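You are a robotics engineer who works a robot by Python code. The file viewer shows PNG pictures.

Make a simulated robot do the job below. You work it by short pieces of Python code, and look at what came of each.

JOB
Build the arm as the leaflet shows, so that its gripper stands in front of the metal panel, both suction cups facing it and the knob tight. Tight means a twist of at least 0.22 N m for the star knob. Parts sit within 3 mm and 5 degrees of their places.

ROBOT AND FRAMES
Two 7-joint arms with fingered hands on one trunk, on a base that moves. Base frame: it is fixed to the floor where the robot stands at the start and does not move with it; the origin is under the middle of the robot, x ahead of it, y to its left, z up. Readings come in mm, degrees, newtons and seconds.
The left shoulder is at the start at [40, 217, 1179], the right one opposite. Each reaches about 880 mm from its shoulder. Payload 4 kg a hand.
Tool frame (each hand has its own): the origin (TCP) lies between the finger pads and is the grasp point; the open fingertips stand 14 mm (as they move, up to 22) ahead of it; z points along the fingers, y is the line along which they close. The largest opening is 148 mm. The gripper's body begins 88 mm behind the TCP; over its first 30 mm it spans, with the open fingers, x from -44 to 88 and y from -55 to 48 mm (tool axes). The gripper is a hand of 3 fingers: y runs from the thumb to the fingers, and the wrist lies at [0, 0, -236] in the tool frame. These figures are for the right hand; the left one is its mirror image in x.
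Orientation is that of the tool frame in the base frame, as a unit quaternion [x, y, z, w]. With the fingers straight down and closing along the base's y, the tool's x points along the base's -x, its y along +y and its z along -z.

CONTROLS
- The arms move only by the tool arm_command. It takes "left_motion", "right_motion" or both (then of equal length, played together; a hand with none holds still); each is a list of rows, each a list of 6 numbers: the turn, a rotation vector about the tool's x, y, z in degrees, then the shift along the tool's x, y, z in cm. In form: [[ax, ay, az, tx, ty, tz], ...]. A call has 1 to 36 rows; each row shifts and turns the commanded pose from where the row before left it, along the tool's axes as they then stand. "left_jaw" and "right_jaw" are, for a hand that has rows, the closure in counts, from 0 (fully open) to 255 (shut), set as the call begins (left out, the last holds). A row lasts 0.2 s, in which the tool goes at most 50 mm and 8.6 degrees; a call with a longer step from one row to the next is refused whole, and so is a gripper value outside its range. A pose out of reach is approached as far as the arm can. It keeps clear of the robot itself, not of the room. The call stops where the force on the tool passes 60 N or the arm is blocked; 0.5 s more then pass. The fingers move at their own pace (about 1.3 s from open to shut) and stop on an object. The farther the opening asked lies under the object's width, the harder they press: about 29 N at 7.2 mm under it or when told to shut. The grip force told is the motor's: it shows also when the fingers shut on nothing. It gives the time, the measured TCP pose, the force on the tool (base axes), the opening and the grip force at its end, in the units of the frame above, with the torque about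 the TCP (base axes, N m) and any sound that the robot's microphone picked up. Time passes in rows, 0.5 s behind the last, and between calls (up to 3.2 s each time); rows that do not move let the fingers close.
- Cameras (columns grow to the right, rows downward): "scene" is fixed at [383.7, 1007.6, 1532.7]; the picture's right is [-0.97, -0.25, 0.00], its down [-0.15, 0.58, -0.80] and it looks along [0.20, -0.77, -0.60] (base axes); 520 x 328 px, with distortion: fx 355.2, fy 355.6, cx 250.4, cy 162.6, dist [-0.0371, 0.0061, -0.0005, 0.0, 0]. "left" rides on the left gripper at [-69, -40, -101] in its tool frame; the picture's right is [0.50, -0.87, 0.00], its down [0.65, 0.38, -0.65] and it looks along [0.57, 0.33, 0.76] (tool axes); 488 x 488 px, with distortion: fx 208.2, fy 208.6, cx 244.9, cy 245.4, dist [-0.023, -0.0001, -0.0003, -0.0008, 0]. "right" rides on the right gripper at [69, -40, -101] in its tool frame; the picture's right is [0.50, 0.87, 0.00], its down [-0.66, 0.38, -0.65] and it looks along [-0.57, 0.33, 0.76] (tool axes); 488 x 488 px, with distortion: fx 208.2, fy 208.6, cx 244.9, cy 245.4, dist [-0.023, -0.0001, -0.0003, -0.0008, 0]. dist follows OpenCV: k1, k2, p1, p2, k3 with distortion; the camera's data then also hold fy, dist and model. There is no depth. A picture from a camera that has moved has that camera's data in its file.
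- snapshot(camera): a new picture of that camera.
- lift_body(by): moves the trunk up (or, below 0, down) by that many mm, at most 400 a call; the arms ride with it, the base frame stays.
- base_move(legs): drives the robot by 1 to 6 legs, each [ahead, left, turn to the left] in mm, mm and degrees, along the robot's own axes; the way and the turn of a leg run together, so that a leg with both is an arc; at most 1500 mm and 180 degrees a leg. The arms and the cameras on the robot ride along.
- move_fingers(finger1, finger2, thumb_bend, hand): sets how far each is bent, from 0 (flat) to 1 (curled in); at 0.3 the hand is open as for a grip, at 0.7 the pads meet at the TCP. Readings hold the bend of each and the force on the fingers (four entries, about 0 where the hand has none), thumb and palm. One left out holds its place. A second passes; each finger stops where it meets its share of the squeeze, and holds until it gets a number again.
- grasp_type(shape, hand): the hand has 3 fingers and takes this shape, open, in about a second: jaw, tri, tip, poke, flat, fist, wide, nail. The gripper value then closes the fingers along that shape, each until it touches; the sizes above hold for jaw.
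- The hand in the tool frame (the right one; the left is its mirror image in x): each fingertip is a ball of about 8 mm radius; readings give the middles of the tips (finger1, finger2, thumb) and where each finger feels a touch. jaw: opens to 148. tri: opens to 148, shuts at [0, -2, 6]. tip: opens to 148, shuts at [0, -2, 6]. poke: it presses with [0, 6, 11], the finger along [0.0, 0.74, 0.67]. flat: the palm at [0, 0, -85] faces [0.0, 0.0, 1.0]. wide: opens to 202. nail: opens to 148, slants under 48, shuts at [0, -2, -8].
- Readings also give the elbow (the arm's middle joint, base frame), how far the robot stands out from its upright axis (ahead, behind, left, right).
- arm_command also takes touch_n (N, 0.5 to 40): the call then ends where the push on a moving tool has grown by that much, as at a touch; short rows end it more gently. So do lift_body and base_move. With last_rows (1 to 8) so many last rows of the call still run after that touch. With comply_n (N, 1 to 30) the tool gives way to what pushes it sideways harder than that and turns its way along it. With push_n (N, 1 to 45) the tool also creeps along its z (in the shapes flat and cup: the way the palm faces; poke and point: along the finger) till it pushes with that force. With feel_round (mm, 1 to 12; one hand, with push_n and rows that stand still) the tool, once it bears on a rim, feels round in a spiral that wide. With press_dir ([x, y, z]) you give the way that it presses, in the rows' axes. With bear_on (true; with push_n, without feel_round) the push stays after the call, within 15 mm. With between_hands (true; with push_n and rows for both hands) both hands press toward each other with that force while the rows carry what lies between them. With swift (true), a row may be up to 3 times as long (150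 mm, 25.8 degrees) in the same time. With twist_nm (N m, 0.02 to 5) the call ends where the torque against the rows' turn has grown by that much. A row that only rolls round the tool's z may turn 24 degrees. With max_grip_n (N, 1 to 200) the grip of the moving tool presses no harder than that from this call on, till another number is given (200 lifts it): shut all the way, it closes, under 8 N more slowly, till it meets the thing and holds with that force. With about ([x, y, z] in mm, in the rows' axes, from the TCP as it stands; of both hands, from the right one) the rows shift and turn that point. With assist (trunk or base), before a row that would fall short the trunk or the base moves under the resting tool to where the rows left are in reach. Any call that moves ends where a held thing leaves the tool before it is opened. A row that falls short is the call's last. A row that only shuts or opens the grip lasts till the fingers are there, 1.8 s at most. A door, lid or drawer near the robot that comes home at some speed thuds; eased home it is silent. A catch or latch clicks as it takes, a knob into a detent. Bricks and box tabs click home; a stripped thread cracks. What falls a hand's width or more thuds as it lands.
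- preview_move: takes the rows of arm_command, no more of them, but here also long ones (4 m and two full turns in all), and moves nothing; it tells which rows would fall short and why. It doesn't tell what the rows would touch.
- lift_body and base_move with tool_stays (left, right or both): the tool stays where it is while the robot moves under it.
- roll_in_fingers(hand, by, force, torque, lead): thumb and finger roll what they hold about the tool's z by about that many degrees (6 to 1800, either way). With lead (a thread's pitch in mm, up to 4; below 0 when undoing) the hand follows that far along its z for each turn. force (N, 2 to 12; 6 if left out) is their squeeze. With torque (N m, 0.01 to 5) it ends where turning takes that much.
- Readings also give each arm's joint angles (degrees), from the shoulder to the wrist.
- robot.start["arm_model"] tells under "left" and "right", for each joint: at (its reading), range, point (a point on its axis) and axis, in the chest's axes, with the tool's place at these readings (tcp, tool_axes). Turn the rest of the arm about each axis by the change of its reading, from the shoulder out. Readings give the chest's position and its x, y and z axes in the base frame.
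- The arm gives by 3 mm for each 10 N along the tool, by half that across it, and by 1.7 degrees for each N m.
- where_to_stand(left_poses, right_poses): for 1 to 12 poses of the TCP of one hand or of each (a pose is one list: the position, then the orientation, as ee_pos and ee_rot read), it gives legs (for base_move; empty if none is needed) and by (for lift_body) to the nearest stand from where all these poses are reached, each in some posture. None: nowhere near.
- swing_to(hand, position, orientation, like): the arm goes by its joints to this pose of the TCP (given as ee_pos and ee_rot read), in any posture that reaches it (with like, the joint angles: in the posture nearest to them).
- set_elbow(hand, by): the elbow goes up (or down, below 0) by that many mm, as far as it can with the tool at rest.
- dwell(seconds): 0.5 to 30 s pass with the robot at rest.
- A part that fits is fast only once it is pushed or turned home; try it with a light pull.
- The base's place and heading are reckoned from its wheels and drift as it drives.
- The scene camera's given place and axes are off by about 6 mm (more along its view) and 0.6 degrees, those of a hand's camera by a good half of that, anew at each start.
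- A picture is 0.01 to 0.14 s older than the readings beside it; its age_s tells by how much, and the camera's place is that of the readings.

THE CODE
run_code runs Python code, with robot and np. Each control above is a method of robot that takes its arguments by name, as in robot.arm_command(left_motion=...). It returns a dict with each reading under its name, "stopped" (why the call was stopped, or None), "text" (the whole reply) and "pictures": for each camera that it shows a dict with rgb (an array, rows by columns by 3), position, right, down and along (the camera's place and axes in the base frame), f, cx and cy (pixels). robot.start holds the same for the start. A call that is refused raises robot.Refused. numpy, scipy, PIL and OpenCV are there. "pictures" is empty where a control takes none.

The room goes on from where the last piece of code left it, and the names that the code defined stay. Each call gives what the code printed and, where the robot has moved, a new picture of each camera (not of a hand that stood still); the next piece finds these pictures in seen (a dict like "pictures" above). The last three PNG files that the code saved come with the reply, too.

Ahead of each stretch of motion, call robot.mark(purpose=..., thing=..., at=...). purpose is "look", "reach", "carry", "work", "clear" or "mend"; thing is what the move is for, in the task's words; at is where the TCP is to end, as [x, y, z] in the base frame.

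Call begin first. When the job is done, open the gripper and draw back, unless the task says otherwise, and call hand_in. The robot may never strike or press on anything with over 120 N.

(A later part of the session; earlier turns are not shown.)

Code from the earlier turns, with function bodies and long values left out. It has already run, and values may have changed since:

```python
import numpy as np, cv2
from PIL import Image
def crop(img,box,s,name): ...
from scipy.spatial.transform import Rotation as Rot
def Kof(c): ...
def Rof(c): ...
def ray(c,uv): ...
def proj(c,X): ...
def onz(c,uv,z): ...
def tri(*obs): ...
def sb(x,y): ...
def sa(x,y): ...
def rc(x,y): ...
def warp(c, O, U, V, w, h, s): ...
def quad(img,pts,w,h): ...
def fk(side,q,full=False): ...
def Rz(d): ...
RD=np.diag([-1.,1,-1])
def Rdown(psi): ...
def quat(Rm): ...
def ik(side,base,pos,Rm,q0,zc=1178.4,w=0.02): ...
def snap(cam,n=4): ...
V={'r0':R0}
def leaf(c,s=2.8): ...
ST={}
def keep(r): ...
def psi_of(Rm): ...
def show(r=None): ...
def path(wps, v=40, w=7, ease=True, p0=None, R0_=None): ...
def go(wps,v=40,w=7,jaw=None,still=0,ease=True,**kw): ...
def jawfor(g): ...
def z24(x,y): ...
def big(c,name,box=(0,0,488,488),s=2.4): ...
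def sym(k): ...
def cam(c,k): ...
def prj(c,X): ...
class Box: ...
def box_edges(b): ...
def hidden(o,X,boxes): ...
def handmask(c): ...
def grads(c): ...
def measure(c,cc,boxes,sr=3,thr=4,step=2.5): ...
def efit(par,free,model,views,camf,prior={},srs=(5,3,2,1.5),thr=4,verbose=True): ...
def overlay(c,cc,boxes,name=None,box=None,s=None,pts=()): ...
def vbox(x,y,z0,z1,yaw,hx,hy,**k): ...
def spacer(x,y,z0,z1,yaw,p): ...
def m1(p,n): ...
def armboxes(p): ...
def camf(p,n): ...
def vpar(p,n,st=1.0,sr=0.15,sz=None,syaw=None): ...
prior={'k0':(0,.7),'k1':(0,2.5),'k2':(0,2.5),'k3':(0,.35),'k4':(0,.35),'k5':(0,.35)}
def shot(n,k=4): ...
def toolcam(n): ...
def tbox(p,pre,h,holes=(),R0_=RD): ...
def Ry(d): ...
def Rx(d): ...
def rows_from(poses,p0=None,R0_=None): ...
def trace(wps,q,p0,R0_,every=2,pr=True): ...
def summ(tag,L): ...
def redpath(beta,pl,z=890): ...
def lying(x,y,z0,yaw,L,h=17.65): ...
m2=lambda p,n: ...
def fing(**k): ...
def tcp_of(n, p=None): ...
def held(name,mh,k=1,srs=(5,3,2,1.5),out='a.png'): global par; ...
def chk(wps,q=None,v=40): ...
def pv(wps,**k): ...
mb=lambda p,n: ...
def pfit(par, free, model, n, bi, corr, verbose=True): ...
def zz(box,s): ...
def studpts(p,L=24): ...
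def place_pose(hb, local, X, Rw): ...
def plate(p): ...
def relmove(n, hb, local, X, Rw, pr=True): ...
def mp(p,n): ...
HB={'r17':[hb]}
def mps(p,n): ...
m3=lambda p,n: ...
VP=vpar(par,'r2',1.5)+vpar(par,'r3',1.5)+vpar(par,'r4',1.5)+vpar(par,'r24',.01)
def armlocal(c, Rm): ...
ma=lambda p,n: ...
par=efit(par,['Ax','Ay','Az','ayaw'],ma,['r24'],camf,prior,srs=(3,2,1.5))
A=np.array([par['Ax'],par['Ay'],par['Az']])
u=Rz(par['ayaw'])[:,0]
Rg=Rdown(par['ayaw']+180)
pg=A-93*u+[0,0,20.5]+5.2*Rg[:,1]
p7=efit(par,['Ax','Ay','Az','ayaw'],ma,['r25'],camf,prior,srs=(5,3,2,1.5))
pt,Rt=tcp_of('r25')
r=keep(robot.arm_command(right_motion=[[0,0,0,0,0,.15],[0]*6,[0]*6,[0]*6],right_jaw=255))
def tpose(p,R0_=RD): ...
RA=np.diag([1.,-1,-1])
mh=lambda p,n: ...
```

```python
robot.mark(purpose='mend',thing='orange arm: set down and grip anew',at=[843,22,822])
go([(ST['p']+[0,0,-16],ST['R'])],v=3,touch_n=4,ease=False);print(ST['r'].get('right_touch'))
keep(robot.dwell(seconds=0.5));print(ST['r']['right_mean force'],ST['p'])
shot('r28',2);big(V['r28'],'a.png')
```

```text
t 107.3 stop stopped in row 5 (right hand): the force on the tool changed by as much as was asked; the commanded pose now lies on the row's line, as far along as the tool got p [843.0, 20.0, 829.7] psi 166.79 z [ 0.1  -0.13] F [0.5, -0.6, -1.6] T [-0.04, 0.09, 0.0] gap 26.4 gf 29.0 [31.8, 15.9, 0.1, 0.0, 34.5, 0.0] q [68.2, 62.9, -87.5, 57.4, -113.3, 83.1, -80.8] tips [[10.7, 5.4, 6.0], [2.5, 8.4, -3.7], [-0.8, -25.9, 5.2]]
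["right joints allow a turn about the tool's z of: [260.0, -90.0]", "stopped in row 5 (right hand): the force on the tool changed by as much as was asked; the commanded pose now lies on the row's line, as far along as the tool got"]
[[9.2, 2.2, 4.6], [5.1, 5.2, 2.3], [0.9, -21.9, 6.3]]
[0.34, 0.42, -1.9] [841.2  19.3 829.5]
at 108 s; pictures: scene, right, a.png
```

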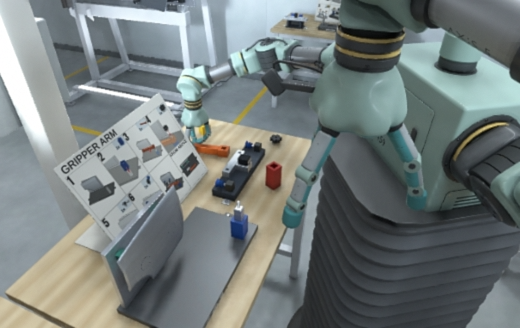

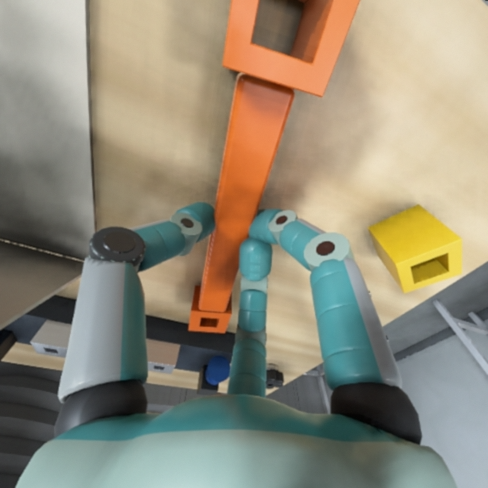

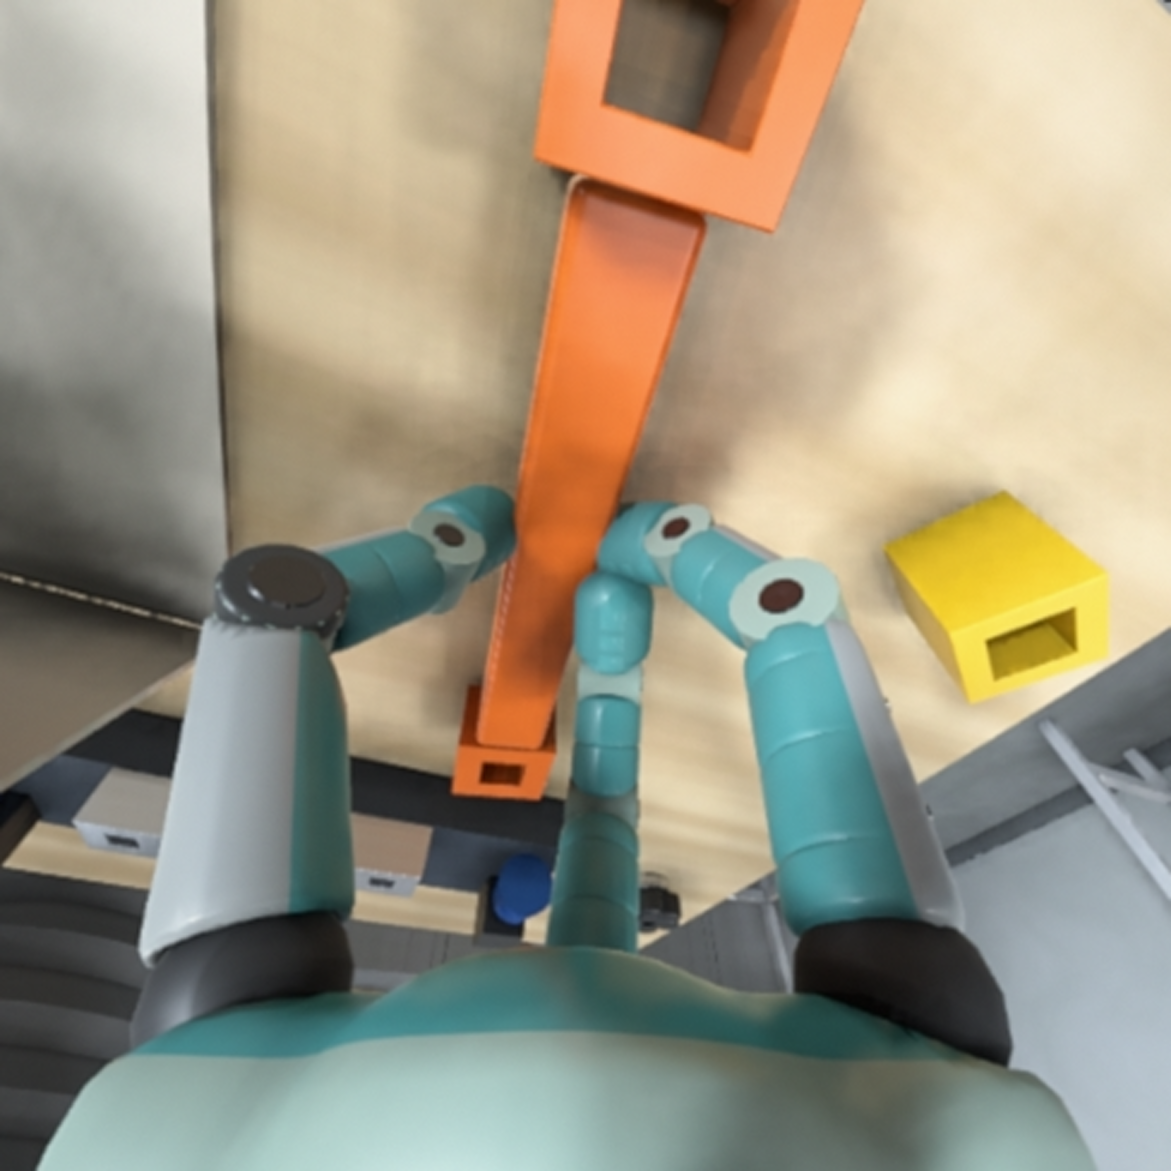

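```python
go([(ST['p']+[0,0,-6],ST['R'])],v=2,touch_n=9,ease=False)
fing(finger1=0.50,finger2=0.50,thumb_bend=0.50)
shot('r29',3);big(V['r29'],'a.png')
c=camf(par,'r29');print([onz(c,z24(*p),h_) for p,h_ in [((536,158),841),((773,232),841),((502,773),828.5)]])
```

```text
t 109.4 stop stopped in row 3 (right hand): the force on the tool changed by as much as was asked; the commanded pose now lies on the row's line, as far along as the tool got p [842.5, 22.1, 829.8] psi 166.79 z [ 0.21 -0.14] F [0.1, 0.0, -0.1] T [-0.06, 0.04, 0.06] gap 26.8 gf 29.2 [29.8, 20.2, 0.0, 0.0, 36.3, 0.0] q [68.1, 62.8, -87.4, 57.2, -113.3, 82.9, -80.9] tips [[10.7, 5.4, 6.0], [2.0, 7.2, -5.0], [-0.8, -25.9, 5.2]]
["right joints allow a turn about the tool's z of: [260.0, -90.0]", "stopped in row 3 (right hand): the force on the tool changed by as much as was asked; the commanded pose now lies on the row's line, as far along as the tool got"]
t 110.7 stop None p [843.1, 20.1, 827.5] psi 166.79 z [ 0.33 -0.15] F [-0.2, 0.2, -0.3] T [-0.01, -0.01, 0.02] gap 62.6 gf 0.0 [0.1, 0.1, 0.1, 0.1, 0.0, 0.0] q [67.9, 62.7, -87.3, 57.0, -113.1, 82.7, -80.9] tips [[38.7, 22.2, 5.2], [-38.8, 23.0, 5.7], [-0.4, -44.5, 6.2]]
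  bend [0.5, 0.5, 0.5] touch None
[array([920.32,  51.08, 841.  ]), array([922.17,  16.36, 841.  ]), array([741.69,  25.14, 828.5 ])]
at 111 s; pictures: scene, right, a.png
```

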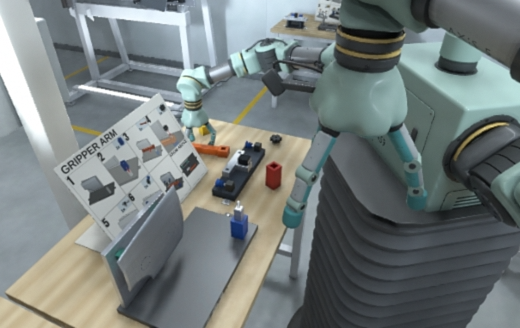

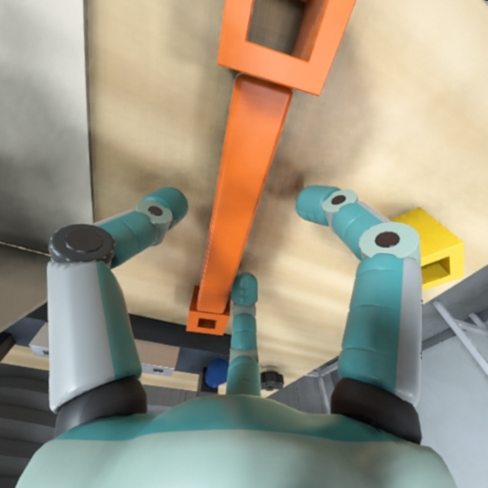

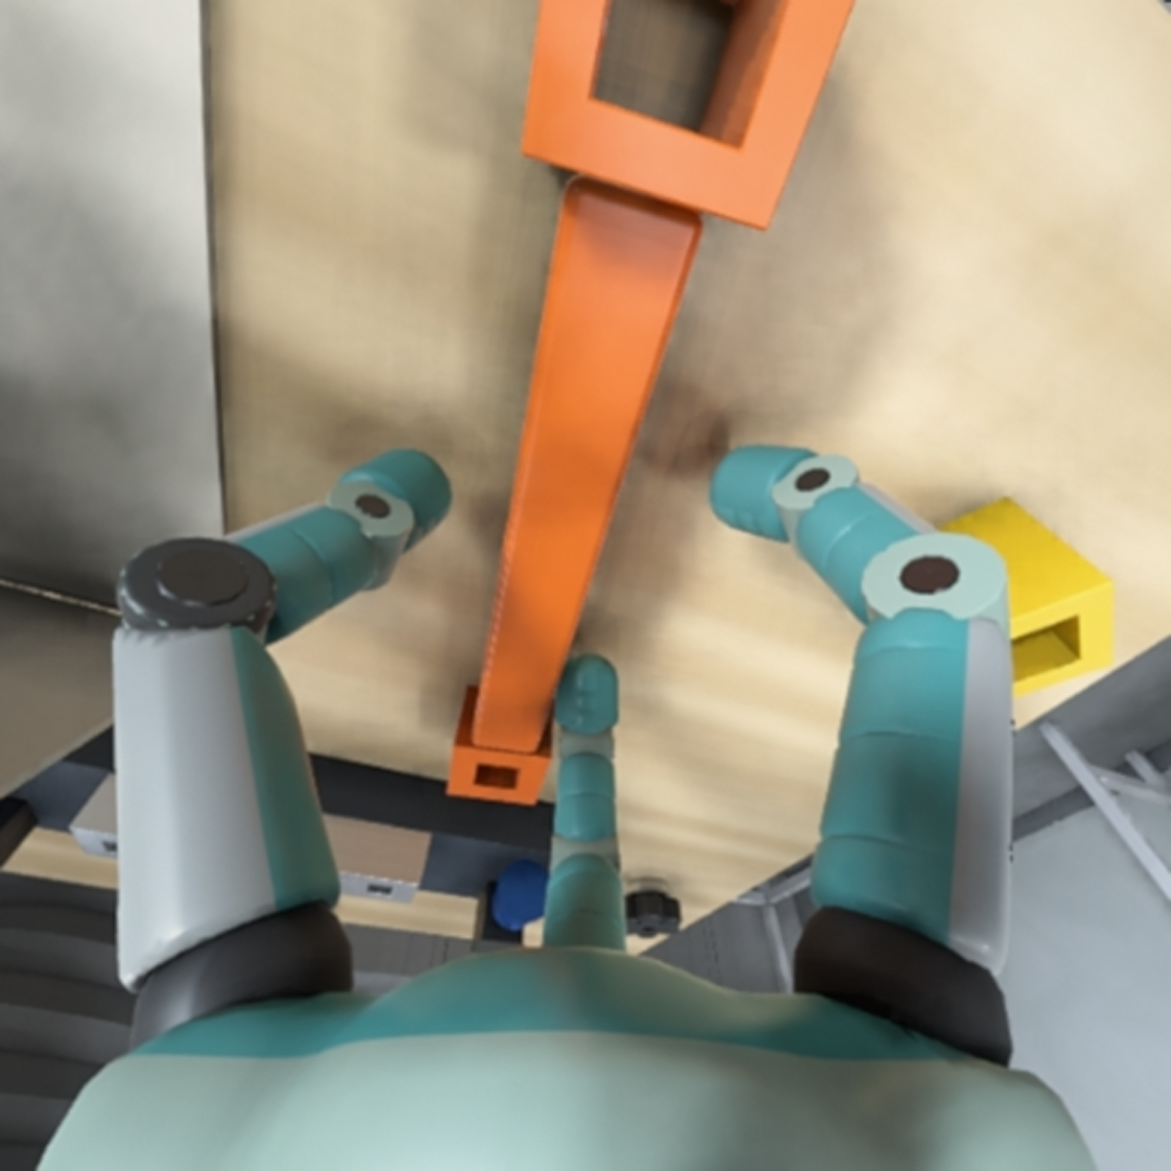

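```python
par.update(Ax=939,Ay=36,Az=801,ayaw=2.6)
par=efit(par,['Ax','Ay','Az','ayaw'],ma,['r29'],camf,prior,srs=(7,5,3,2,1.5));overlay(V['r29'],camf(par,'r29'),ma(par,''),'a.png')
A=np.array([par['Ax'],par['Ay'],par['Az']]);u=Rz(par['ayaw'])[:,0];Rg=Rdown(par['ayaw']+180)
pt,Rt=tcp_of('r29');print(ST['p']-pt)
pg=A-94*u+[0,0,20.5]+1.0*Rg[:,1];print(pg)
go([(pg+(ST['p']-pt)*.5,Rg)],v=4,w=5)
fing(finger1=0.57,finger2=0.57)
fing(thumb_bend=0.76)
```

```text
Ax=938.73(0.02)  Ay=36.18(0.03)  Az=801.94(0.08)  ayaw=2.68(0.03)
{'r29': (222, 0.39)}
[ 0.65 -2.05 -1.43]
[844.88  30.78 822.44]
t 112.4 stop None p [844.6, 31.0, 821.9] psi -177.14 z [-0.01  0.23] F [0.6, -0.3, 0.4] T [0.0, 0.0, 0.01] gap 62.9 gf 0.1 [0.1, 0.0, 0.0, 0.0, 0.0, 0.1] q [68.3, 61.1, -88.5, 55.6, -112.1, 82.3, -96.7] tips [[39.1, 23.1, 6.0], [-38.8, 23.0, 5.7], [-0.4, -44.5, 6.2]]
["right joints allow a turn about the tool's z of: [290.0, -70.0]"]
t 113.7 stop None p [844.5, 31.2, 821.9] psi -177.36 z [-0.12  0.11] F [-0.7, -1.4, 0.8] T [-0.01, -0.06, -0.01] gap 55.4 gf 0.0 [0.0, 0.0, 0.0, 0.0, 0.0, 0.1] q [68.3, 61.1, -88.5, 55.6, -112.1, 82.3, -96.7] tips [[31.9, 16.9, 6.6], [-29.8, 15.6, 5.8], [-0.4, -44.5, 6.2]]
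  bend [0.55, 0.56, 0.5] touch None
t 115.1 stop None p [844.5, 30.9, 821.7] psi -177.36 z [-0.23  0.11] F [0.0, -0.2, -0.4] T [-0.03, 0.07, -0.01] gap 29.9 gf 24.2 [12.0, 11.5, 0.0, 0.0, 24.2, 0.0] q [68.3, 61.1, -88.5, 55.5, -112.1, 82.4, -96.7] tips [[29.1, 22.9, 5.8], [-30.0, 21.3, 5.9], [0.0, -10.4, 6.9]]
  bend [0.54, 0.54, 0.69] touch [[29.3, 18.3, 6.0], [-29.9, 17.5, 5.1], [0.5, -6.6, 6.5]]
at 115 s; pictures: scene, right, a.png
```

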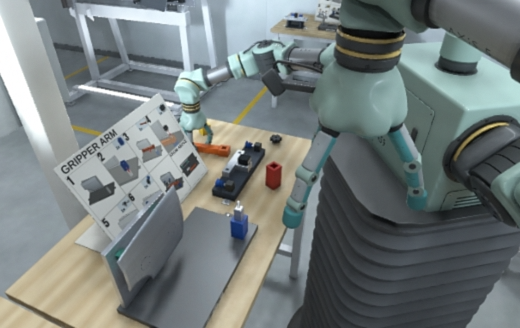

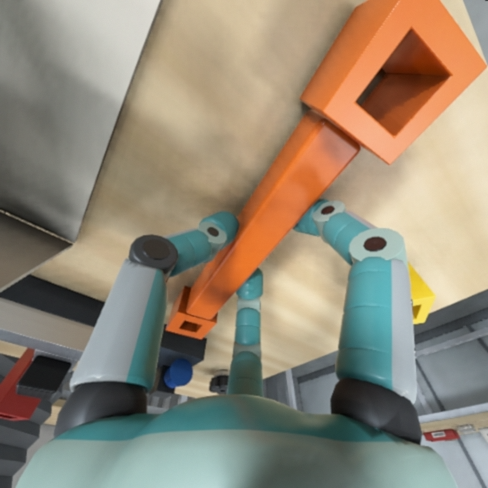

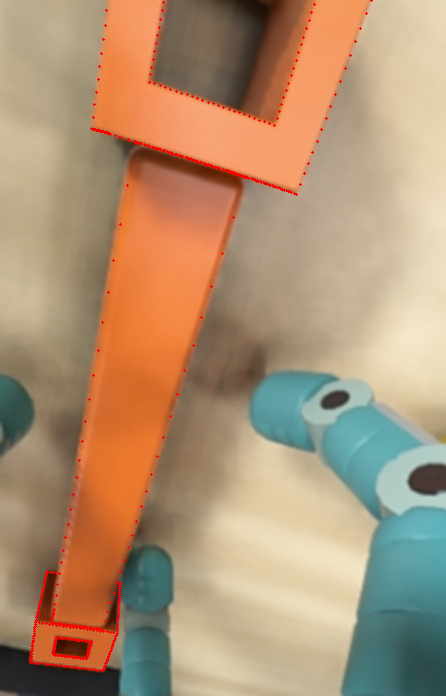

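```python
robot.mark(purpose='carry',thing='orange arm onto the post',at=[578,482,897])
go([(ST['p']+[0,0,22],ST['R'])],v=9,still=2);print(ST['r'].get('right_touch'),ST['r'].get('right_mean force'))
par.update(hx=94,hy=6,hz=20.5,hrx=0,hry=0,hrz=0.7)
held('r30',mh,k=1,srs=(8,5,3,2,1.5))
keep(robot.dwell(seconds=1.0));show()
held('r31',mh,k=2,srs=(3,2,1.5),out='b.png')
```

```text
t 116.6 stop None p [843.4, 30.1, 842.7] psi -177.36 z [-0.12  0.11] F [1.3, 0.0, -3.3] T [0.01, -0.01, 0.02] gap 29.8 gf 24.9 [12.8, 12.4, 0.1, 0.1, 25.1, 0.1] q [70.9, 62.9, -89.0, 58.5, -113.5, 85.0, -96.4] tips [[29.1, 22.9, 5.8], [-30.0, 21.3, 5.9], [0.0, -10.4, 6.9]]
["right joints allow a turn about the tool's z of: [290.0, -70.0]"]
[[29.5, 17.0, 6.5], [-30.1, 16.4, 5.7], [-0.2, -7.0, 6.7]] [-0.56, 0.18, -2.94]
hx=93.41(0.02)  hy=5.86(0.05)  hz=21.26(0.07)  hrx=-0.27(0.08)  hry=0.58(0.03)  hrz=0.09(0.02)
{'r30t': (307, 0.26)}
t 117.6 stop None p [843.6, 30.2, 842.7] psi -177.36 z [-0.12  0.11] F [-1.5, -0.2, -3.1] T [-0.01, 0.01, -0.02] gap 29.8 gf 25.1 [12.8, 12.4, 0.0, 0.1, 25.1, 0.0] q [70.9, 62.9, -89.0, 58.5, -113.5, 85.0, -96.4] tips [[29.1, 22.9, 5.8], [-30.0, 21.3, 5.9], [0.0, -10.4, 6.9]]
hx=93.41(0.02)  hy=5.86(0.05)  hz=21.27(0.07)  hrx=-0.27(0.08)  hry=0.58(0.03)  hrz=0.09(0.02)
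{'r31t': (307, 0.26)}
at 118 s; pictures: scene, right, a.png, b.png
```

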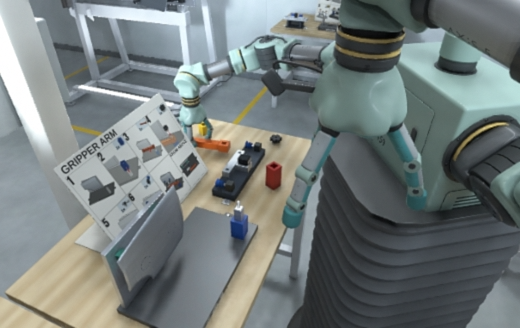

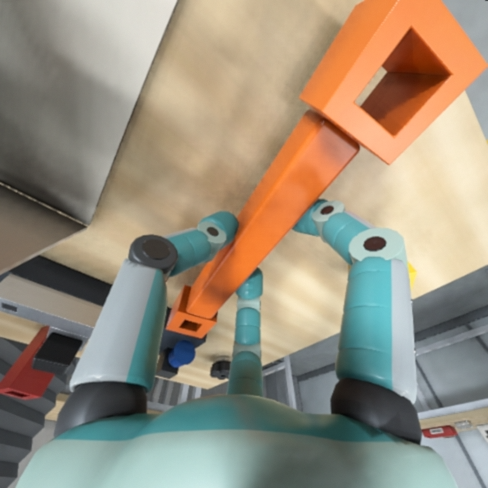

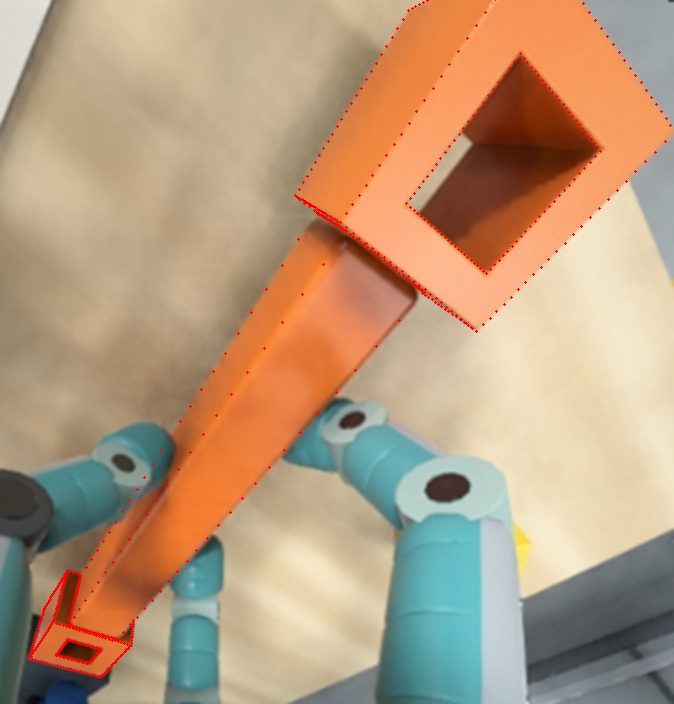

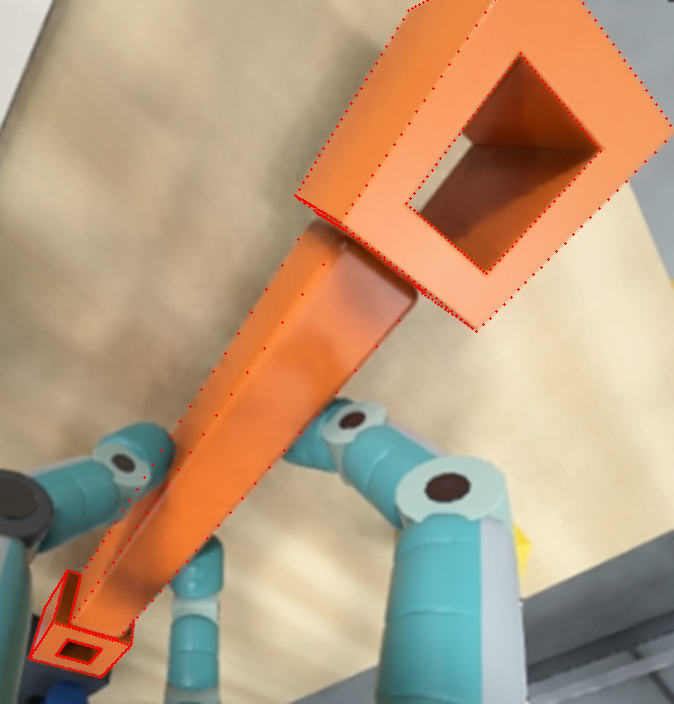

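```python
def frame_box(p,R0_): 
    c,Rm=tpose(p,R0_);return Box(c,Rm,(1,1,1))
hb=frame_box(par,RA);Rw=Rz(263.5)
pq,Rq=place_pose(hb,(0,0,0),(571.6,390,956),Rw);print(pq,psi_of(Rq))
wps=[((828,28,905),Rdown(178)),((705,70,960),Rdown(135)),((605,310,980),Rdown(92)),(pq,Rq)]
chk(wps);pv(path(wps,32,7))
go(wps,v=32,w=7,still=2);print(ST['r'].get('right_touch'))
held('r32',mh,k=4,srs=(3,2,1.5),out='b.png');hb=frame_box(par,RA)
HB['r32']=mh(par,'')
def mq(p,n):
    B=mps(p,n)
    if n in HB:
        pt,Rt=tcp_of(n);B+=[Box(pt+Rt@b.c,Rt@b.R,b.h+1.5,ghost=True) for b in HB[n]]
    return B
par.update(gap=0,sH=60,sh=17.8,pz=815.5,pH=97,px=571.6,py=390)
overlay(V['r32'],camf(par,'r32'),mq(par,'r32'),'a.png',box=(200,0,488,260),s=4,pts=studpts(par,22))
```

```text
[587.73 481.97 978.24] 83.59248525669838
 end [  79.   22.  -79.  107. -140.  123.   72.    0.  642.  209. 1171.] min|j6| 88.0 maxj4 128.0 j5 -140.0 maxj2 82.0 err 0.0 step 14.0
every row is in reach
t 123.7 stop None p [587.1, 480.4, 980.2] psi 83.84 z [0.52 0.62] F [0.7, 0.2, -2.7] T [0.02, 0.01, 0.03] gap 29.5 gf 25.5 [12.6, 12.2, 0.0, 0.0, 24.7, 0.0] q [79.4, 23.3, -78.9, 108.5, -140.7, 122.9, 72.7] tips [[28.4, 21.7, 4.9], [-28.7, 22.5, 6.5], [0.0, -10.4, 6.9]]
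["right joints allow a turn about the tool's z of: [120.0, -260.0]"]
[[29.0, 17.2, 6.0], [-29.6, 16.2, 6.2], [-0.1, -7.8, 6.6]]
hx=93.54(0.02)  hy=5.57(0.05)  hz=20.96(0.07)  hrx=-0.61(0.09)  hry=0.89(0.03)  hrz=-0.05(0.02)
{'r32t': (307, 0.32)}
at 124 s; pictures: scene, right, b.png, a.png
```

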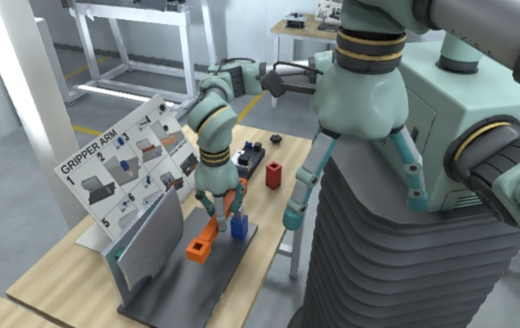

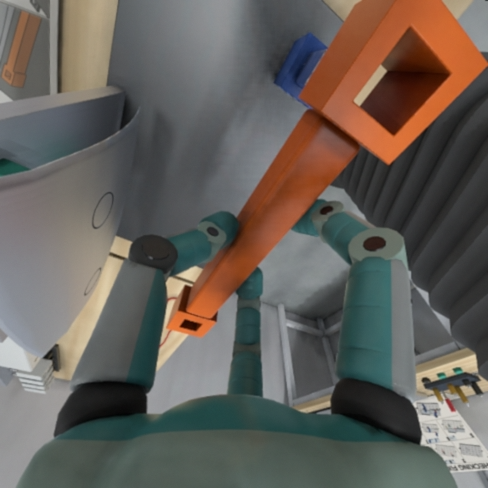

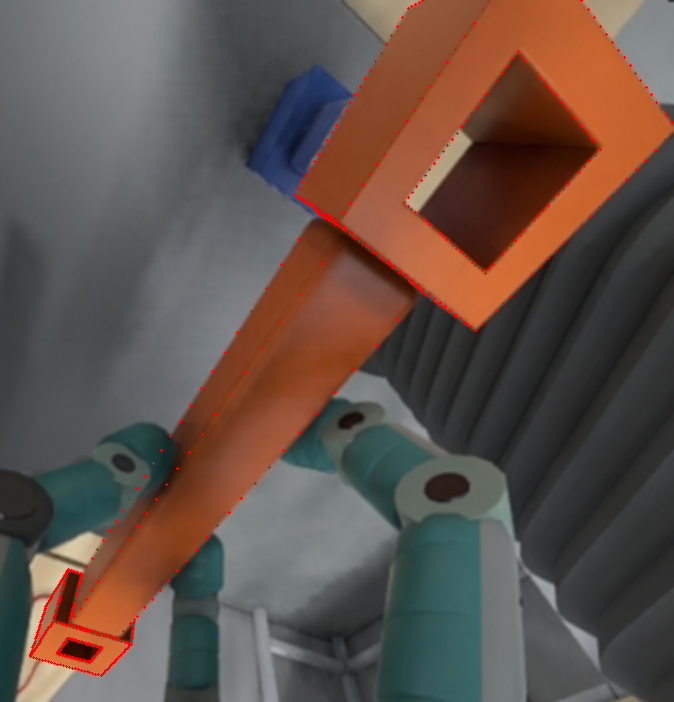

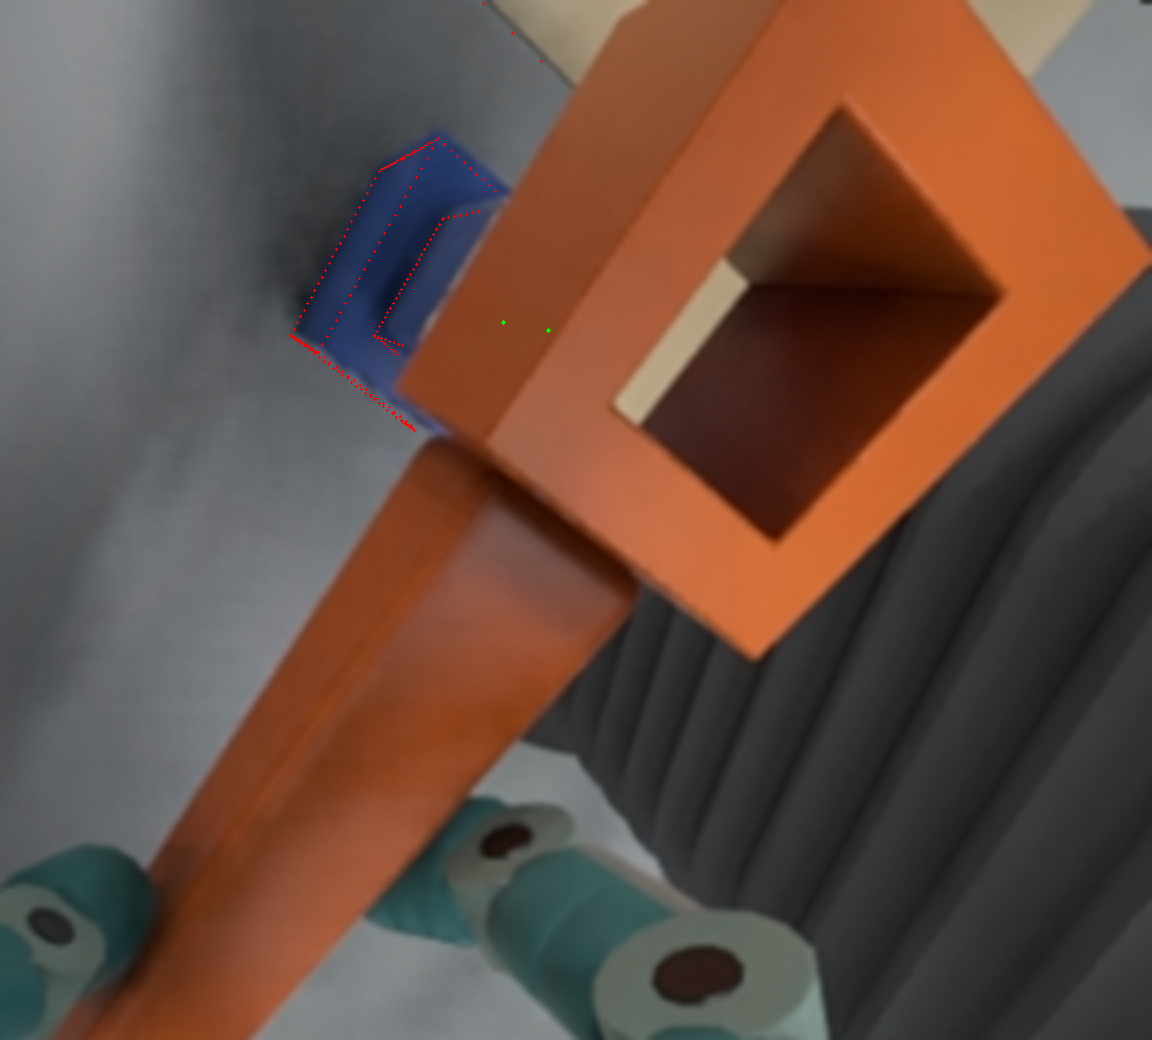

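```python
p7=efit(par,['px','py'],mq,['r32'],camf,prior,srs=(4,3,2,1.5))
pq,Rq=relmove('r32',hb,(0,0,0),(p7['px'],p7['py'],922),Rw)
go([(np.r_[pq[:2],ST['p'][2]-14],Rq),(pq,Rq)],v=8,touch_n=3,still=1)
held('r33',mh,k=4,srs=(3,2,1.5),out='b.png');hb=frame_box(par,RA);HB['r33']=mh(par,'')
p7=efit(p7,['px','py'],mq,['r33'],camf,prior,srs=(4,3,2,1.5))
overlay(V['r33'],camf(p7,'r33'),mq(p7,'r33'),'a.png',box=(200,0,488,260),s=4,pts=studpts(p7,22))
relmove('r33',hb,(0,0,0),(p7['px'],p7['py'],915),Rw)
```

```text
px=571.45(0.10)  py=388.75(0.07)
{'r32': (82, 0.54)}
now [572.81 388.82 957.6 ] want [571.45 388.75 922.  ] turn [ 0.27 -0.13 -0.52]
t 125.9 stop None p [586.3, 481.0, 944.2] psi 83.35 z [0.51 0.46] F [-0.1, -0.4, -2.8] T [-0.01, 0.0, 0.02] gap 29.5 gf 25.1 [12.6, 12.2, 0.0, 0.0, 24.7, 0.1] q [75.6, 23.2, -80.5, 107.6, -143.1, 119.9, 73.9] tips [[28.4, 21.7, 4.9], [-28.7, 22.5, 6.5], [0.0, -10.4, 6.9]]
["right joints allow a turn about the tool's z of: [110.0, -270.0]"]
hx=93.54(0.02)  hy=5.29(0.07)  hz=20.76(0.08)  hrx=-0.36(0.10)  hry=0.97(0.03)  hrz=-0.11(0.03)
{'r33t': (311, 0.32)}
px=571.12(0.06)  py=389.17(0.08)
{'r33': (67, 0.46)}
now [571.41 389.98 924.12] want [571.12 389.17 915.  ] turn [ 0.4   0.1  -0.01]
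at 126 s; pictures: scene, right, b.png, a.png
```

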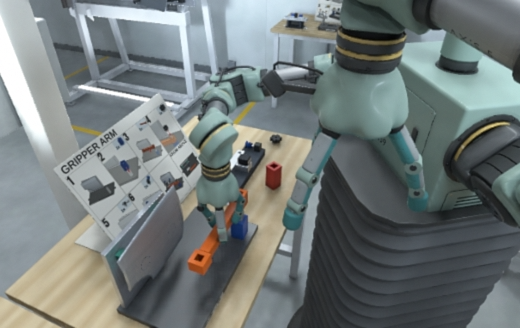

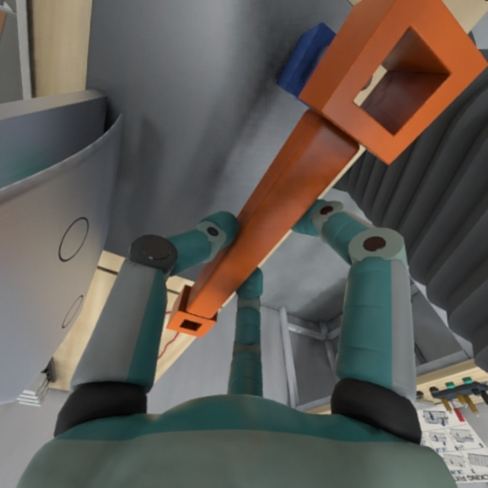

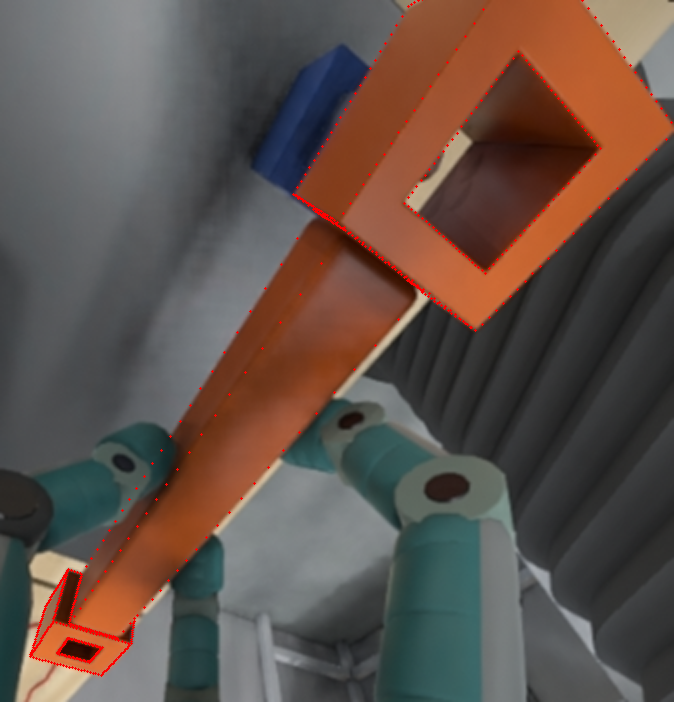

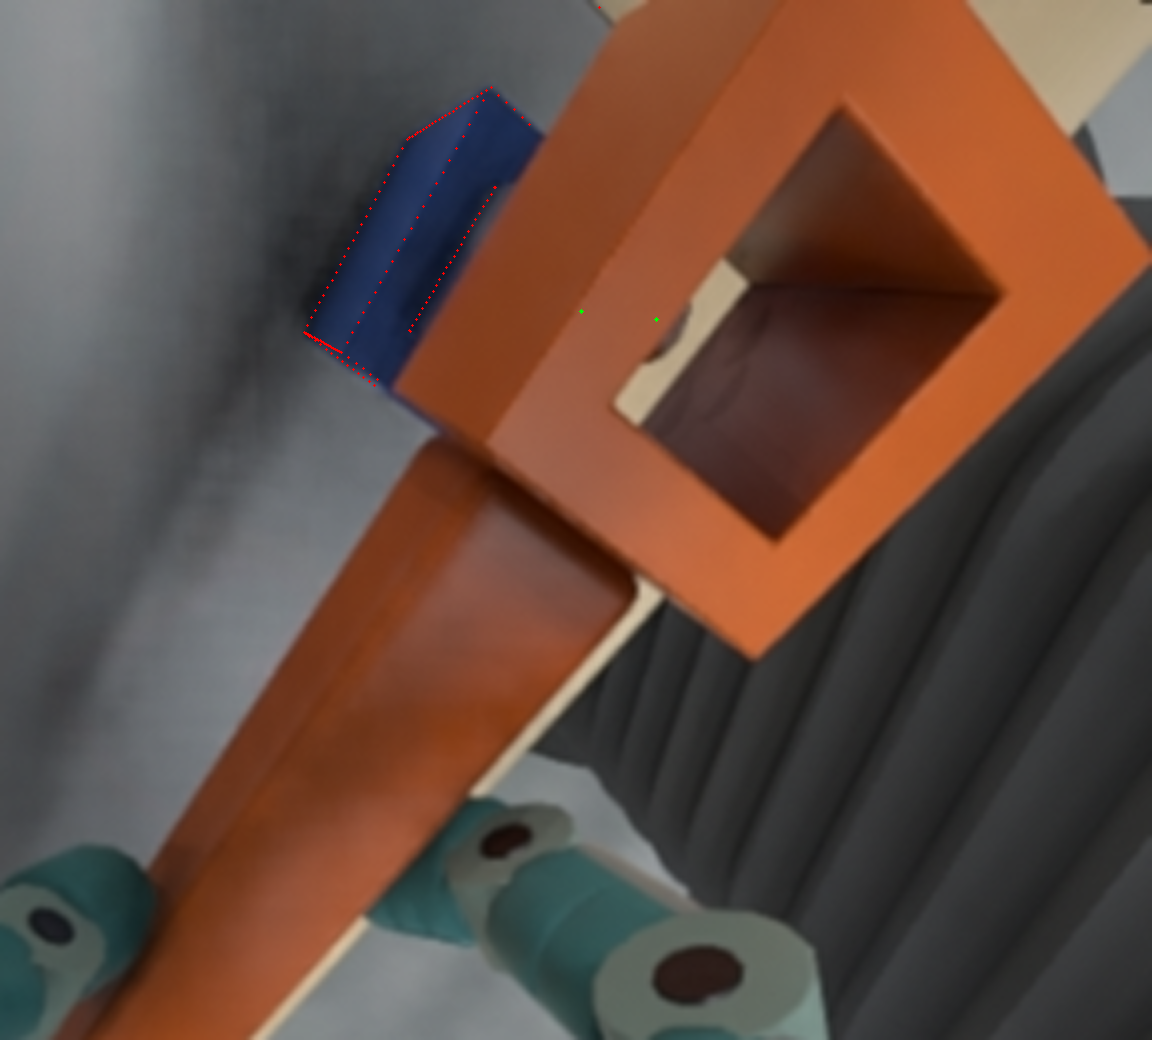

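```python
robot.mark(purpose='work',thing='orange arm: slide it down onto the spacer',at=[586,480,895])
pq,Rq=relmove('r33',hb,(0,0,0),(p7['px'],p7['py'],918),Rw)
go([(pq,Rq),(pq+[0,0,-45],Rq)],v=2.5,touch_n=4,ease=False);print(ST['r'].get('right_touch'))
held('r34',mh,k=2,srs=(5,3,2,1.5),out='b.png');hb=frame_box(par,RA)
relmove('r34',hb,(0,0,0),(p7['px'],p7['py'],875.5),Rw)
```

```text
now [571.41 389.98 924.12] want [571.12 389.17 918.  ] turn [ 0.4   0.1  -0.01]
t 130.8 stop stopped in row 21 (right hand): the force on the tool changed by as much as was asked; the commanded pose now lies on the row's line, as far along as the tool got p [585.3, 479.8, 897.6] psi 83.35 z [0.2  0.64] F [-0.6, 0.3, -1.6] T [-0.11, 0.0, -0.05] gap 29.2 gf 26.2 [13.8, 12.0, 0.0, 0.0, 26.0, 0.1] q [70.5, 23.3, -82.2, 105.9, -146.1, 115.2, 74.6] tips [[28.4, 21.7, 4.9], [-28.7, 22.5, 6.5], [-0.2, -11.5, 6.6]]
["right joints allow a turn about the tool's z of: [110.0, -270.0]", "stopped in row 21 (right hand): the force on the tool changed by as much as was asked; the commanded pose now lies on the row's line, as far along as the tool got"]
[[29.6, 17.0, 5.8], [-28.8, 17.4, 5.9], [-0.6, -6.5, 7.0]]
hx=93.68(0.02)  hy=4.92(0.05)  hz=19.28(0.08)  hrx=-0.40(0.09)  hry=1.80(0.03)  hrz=-0.23(0.02)
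{'r34t': (336, 0.26)}
now [571.55 389.55 878.64] want [571.12 389.17 875.5 ] turn [ 1.05 -0.15 -0.  ]
at 131 s; pictures: scene, right, b.png
```

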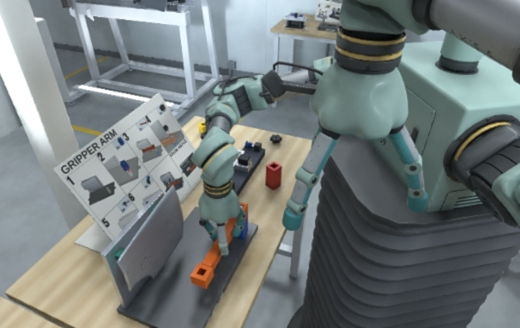

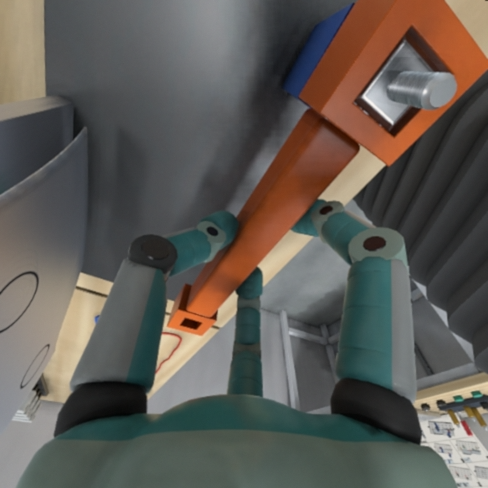

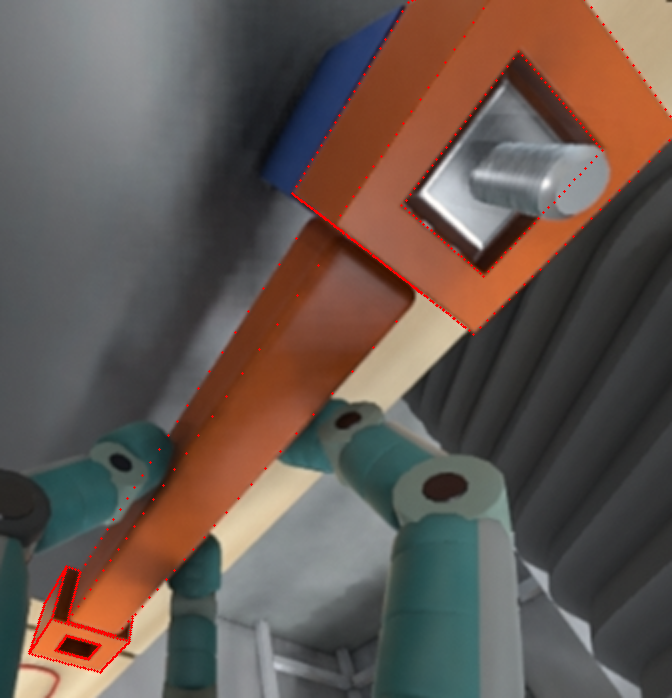

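```python
def hubview(n,hbox,s=22):
    c=camf(par,n+'t');O=hbox.c+hbox.R@np.array([-22,22,40.]);return warp(c,O,hbox.R[:,0],-hbox.R[:,1],44,44,s),hbox.R.T@(c['position']-hbox.c)-[0,0,40]
im,cp=hubview('r34',hb);print('camera over hub top',cp)
im=im.copy()
for d,col in ((3,(0,255,0)),(6,(0,255,255))):
    q=np.array([[10,10,-d],[10,-10,-d],[-10,-10,-d],[-10,10,-d]],float);q=cp+(q-cp)*(cp[2]/(cp[2]+d))
    cv2.polylines(im,[np.int32(np.c_[(q[:,0]+22)*22,(22-q[:,1])*22])],True,col,1)
Image.fromarray(im).save('a.png')
HB['r34']=mh(par,'')
p8=efit(dict(p7,px=571.5,py=389.5),['px','py','pz'],mq,['r34'],camf,prior,srs=(4,3,2,1.5))
overlay(V['r34'],camf(p8,'r34'),mq(p8,'r34'),'b.png',box=(260,0,488,180),s=5,pts=studpts(p8,22))
```

```text
camera over hub top [-17.96  43.62  79.71]
px=571.70(0.09)  py=389.62(0.10)  pz=815.69(0.30)
{'r34': (41, 0.36)}
at 131 s; pictures: a.png, b.png
```

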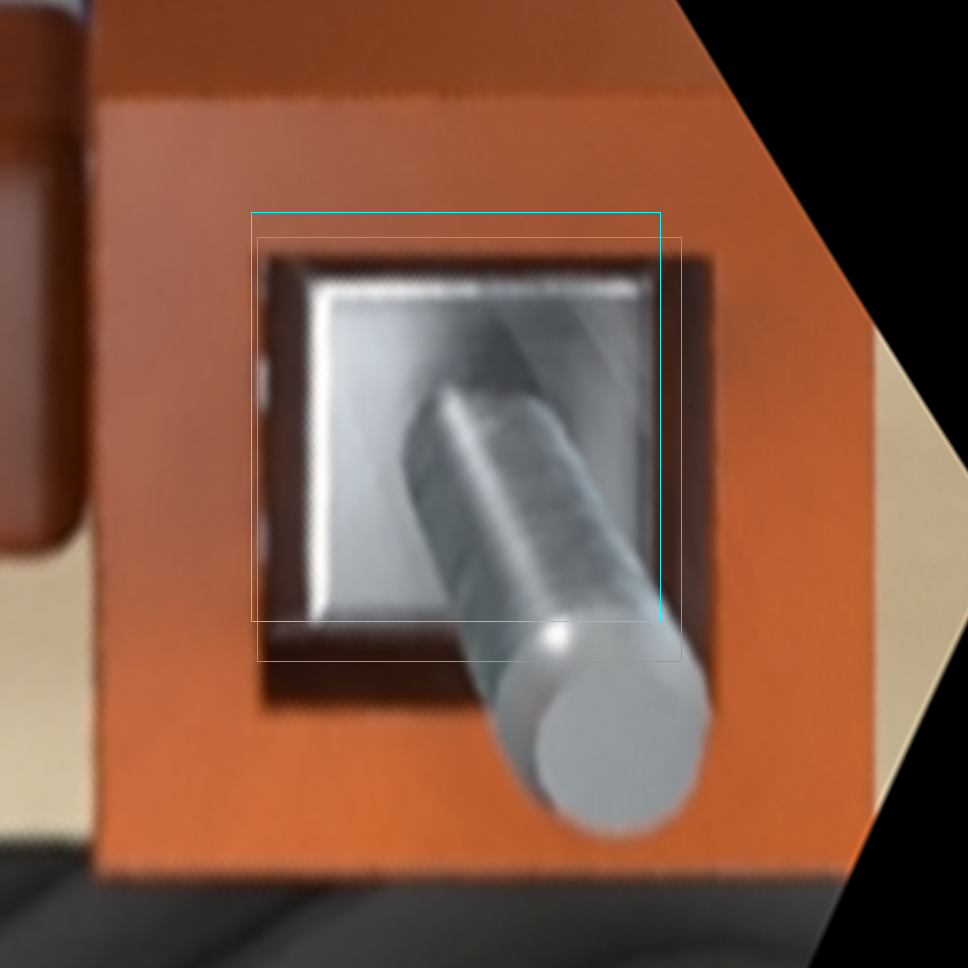

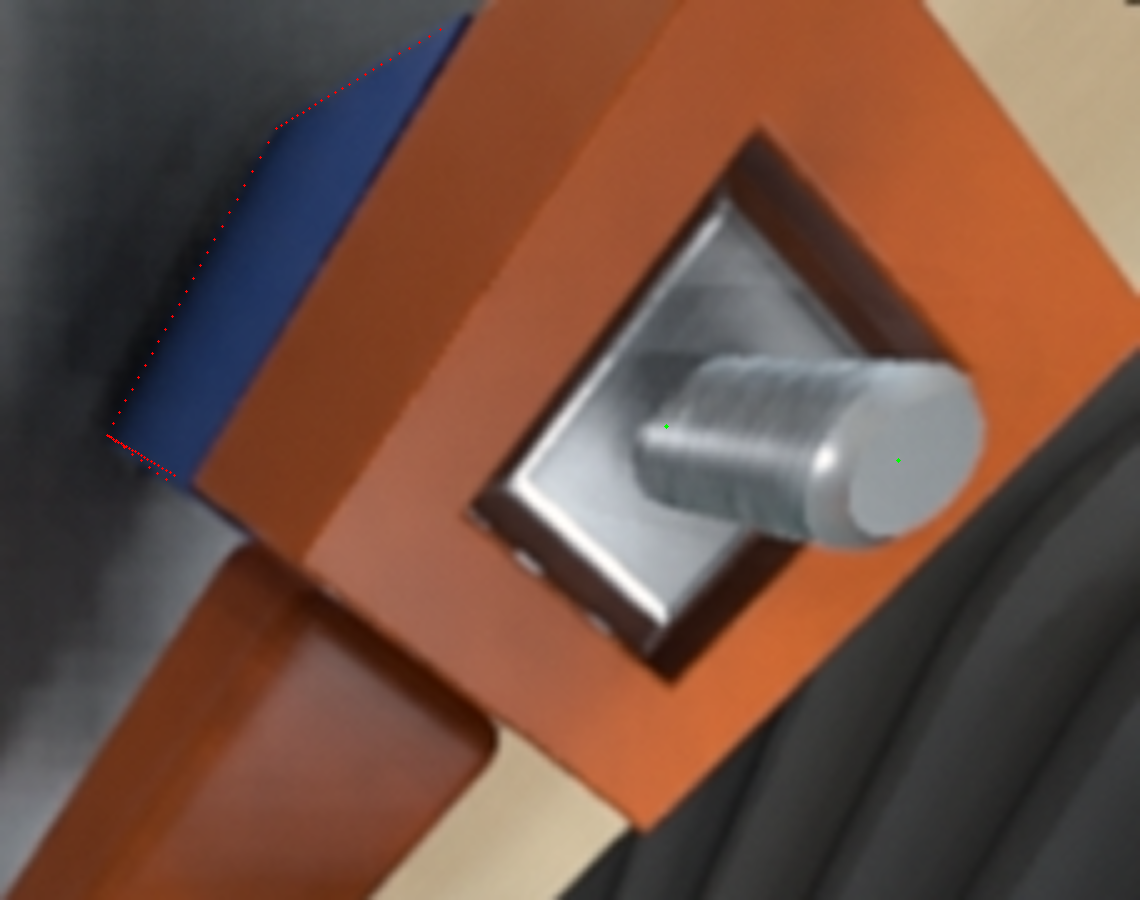

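```python
go([(ST['p']+[0,0,-1.5],Rx(1.3)@ST['R']),(ST['p']+[0,0,-3.5],Rx(2.0)@ST['R'])],v=1,w=.6,ease=False,still=3);print(ST['r'].get('right_touch'),ST['r'].get('right_mean force'))
held('r35',mh,k=2,srs=(5,3,2,1.5),out='b.png');hb=frame_box(par,RA)
relmove('r35',hb,(0,0,0),(p8['px'],p8['py'],875.7),Rw)
im,cp=hubview('r35',hb);Image.fromarray(im).save('a.png');print(cp)
```

```text
t 132.5 stop None p [585.9, 479.8, 896.3] psi 83.19 z [0.56 2.64] F [0.4, -2.0, 6.7] T [-0.35, 0.01, -0.08] gap 28.8 gf 27.0 [14.3, 11.8, 0.0, 0.0, 27.8, 0.0] q [69.4, 24.3, -81.2, 107.1, -146.7, 113.7, 75.3] tips [[27.8, 21.2, 5.1], [-28.7, 22.5, 6.5], [-0.2, -11.5, 6.6]]
["right joints allow a turn about the tool's z of: [110.0, -270.0]"]
[[28.0, 17.6, 5.4], [-29.4, 16.9, 5.7], [0.3, -6.7, 6.5]] [1.42, -3.01, 6.59]
hx=93.59(0.03)  hy=5.41(0.06)  hz=19.00(0.12)  hrx=0.54(0.08)  hry=2.66(0.05)  hrz=-0.07(0.03)
{'r35t': (231, 0.36)}
now [570.55 389.91 872.87] want [571.7  389.62 875.7 ] turn [-0.11  0.91  0.16]
[-16.22  46.    78.95]
at 133 s; pictures: scene, b.png, a.png
```

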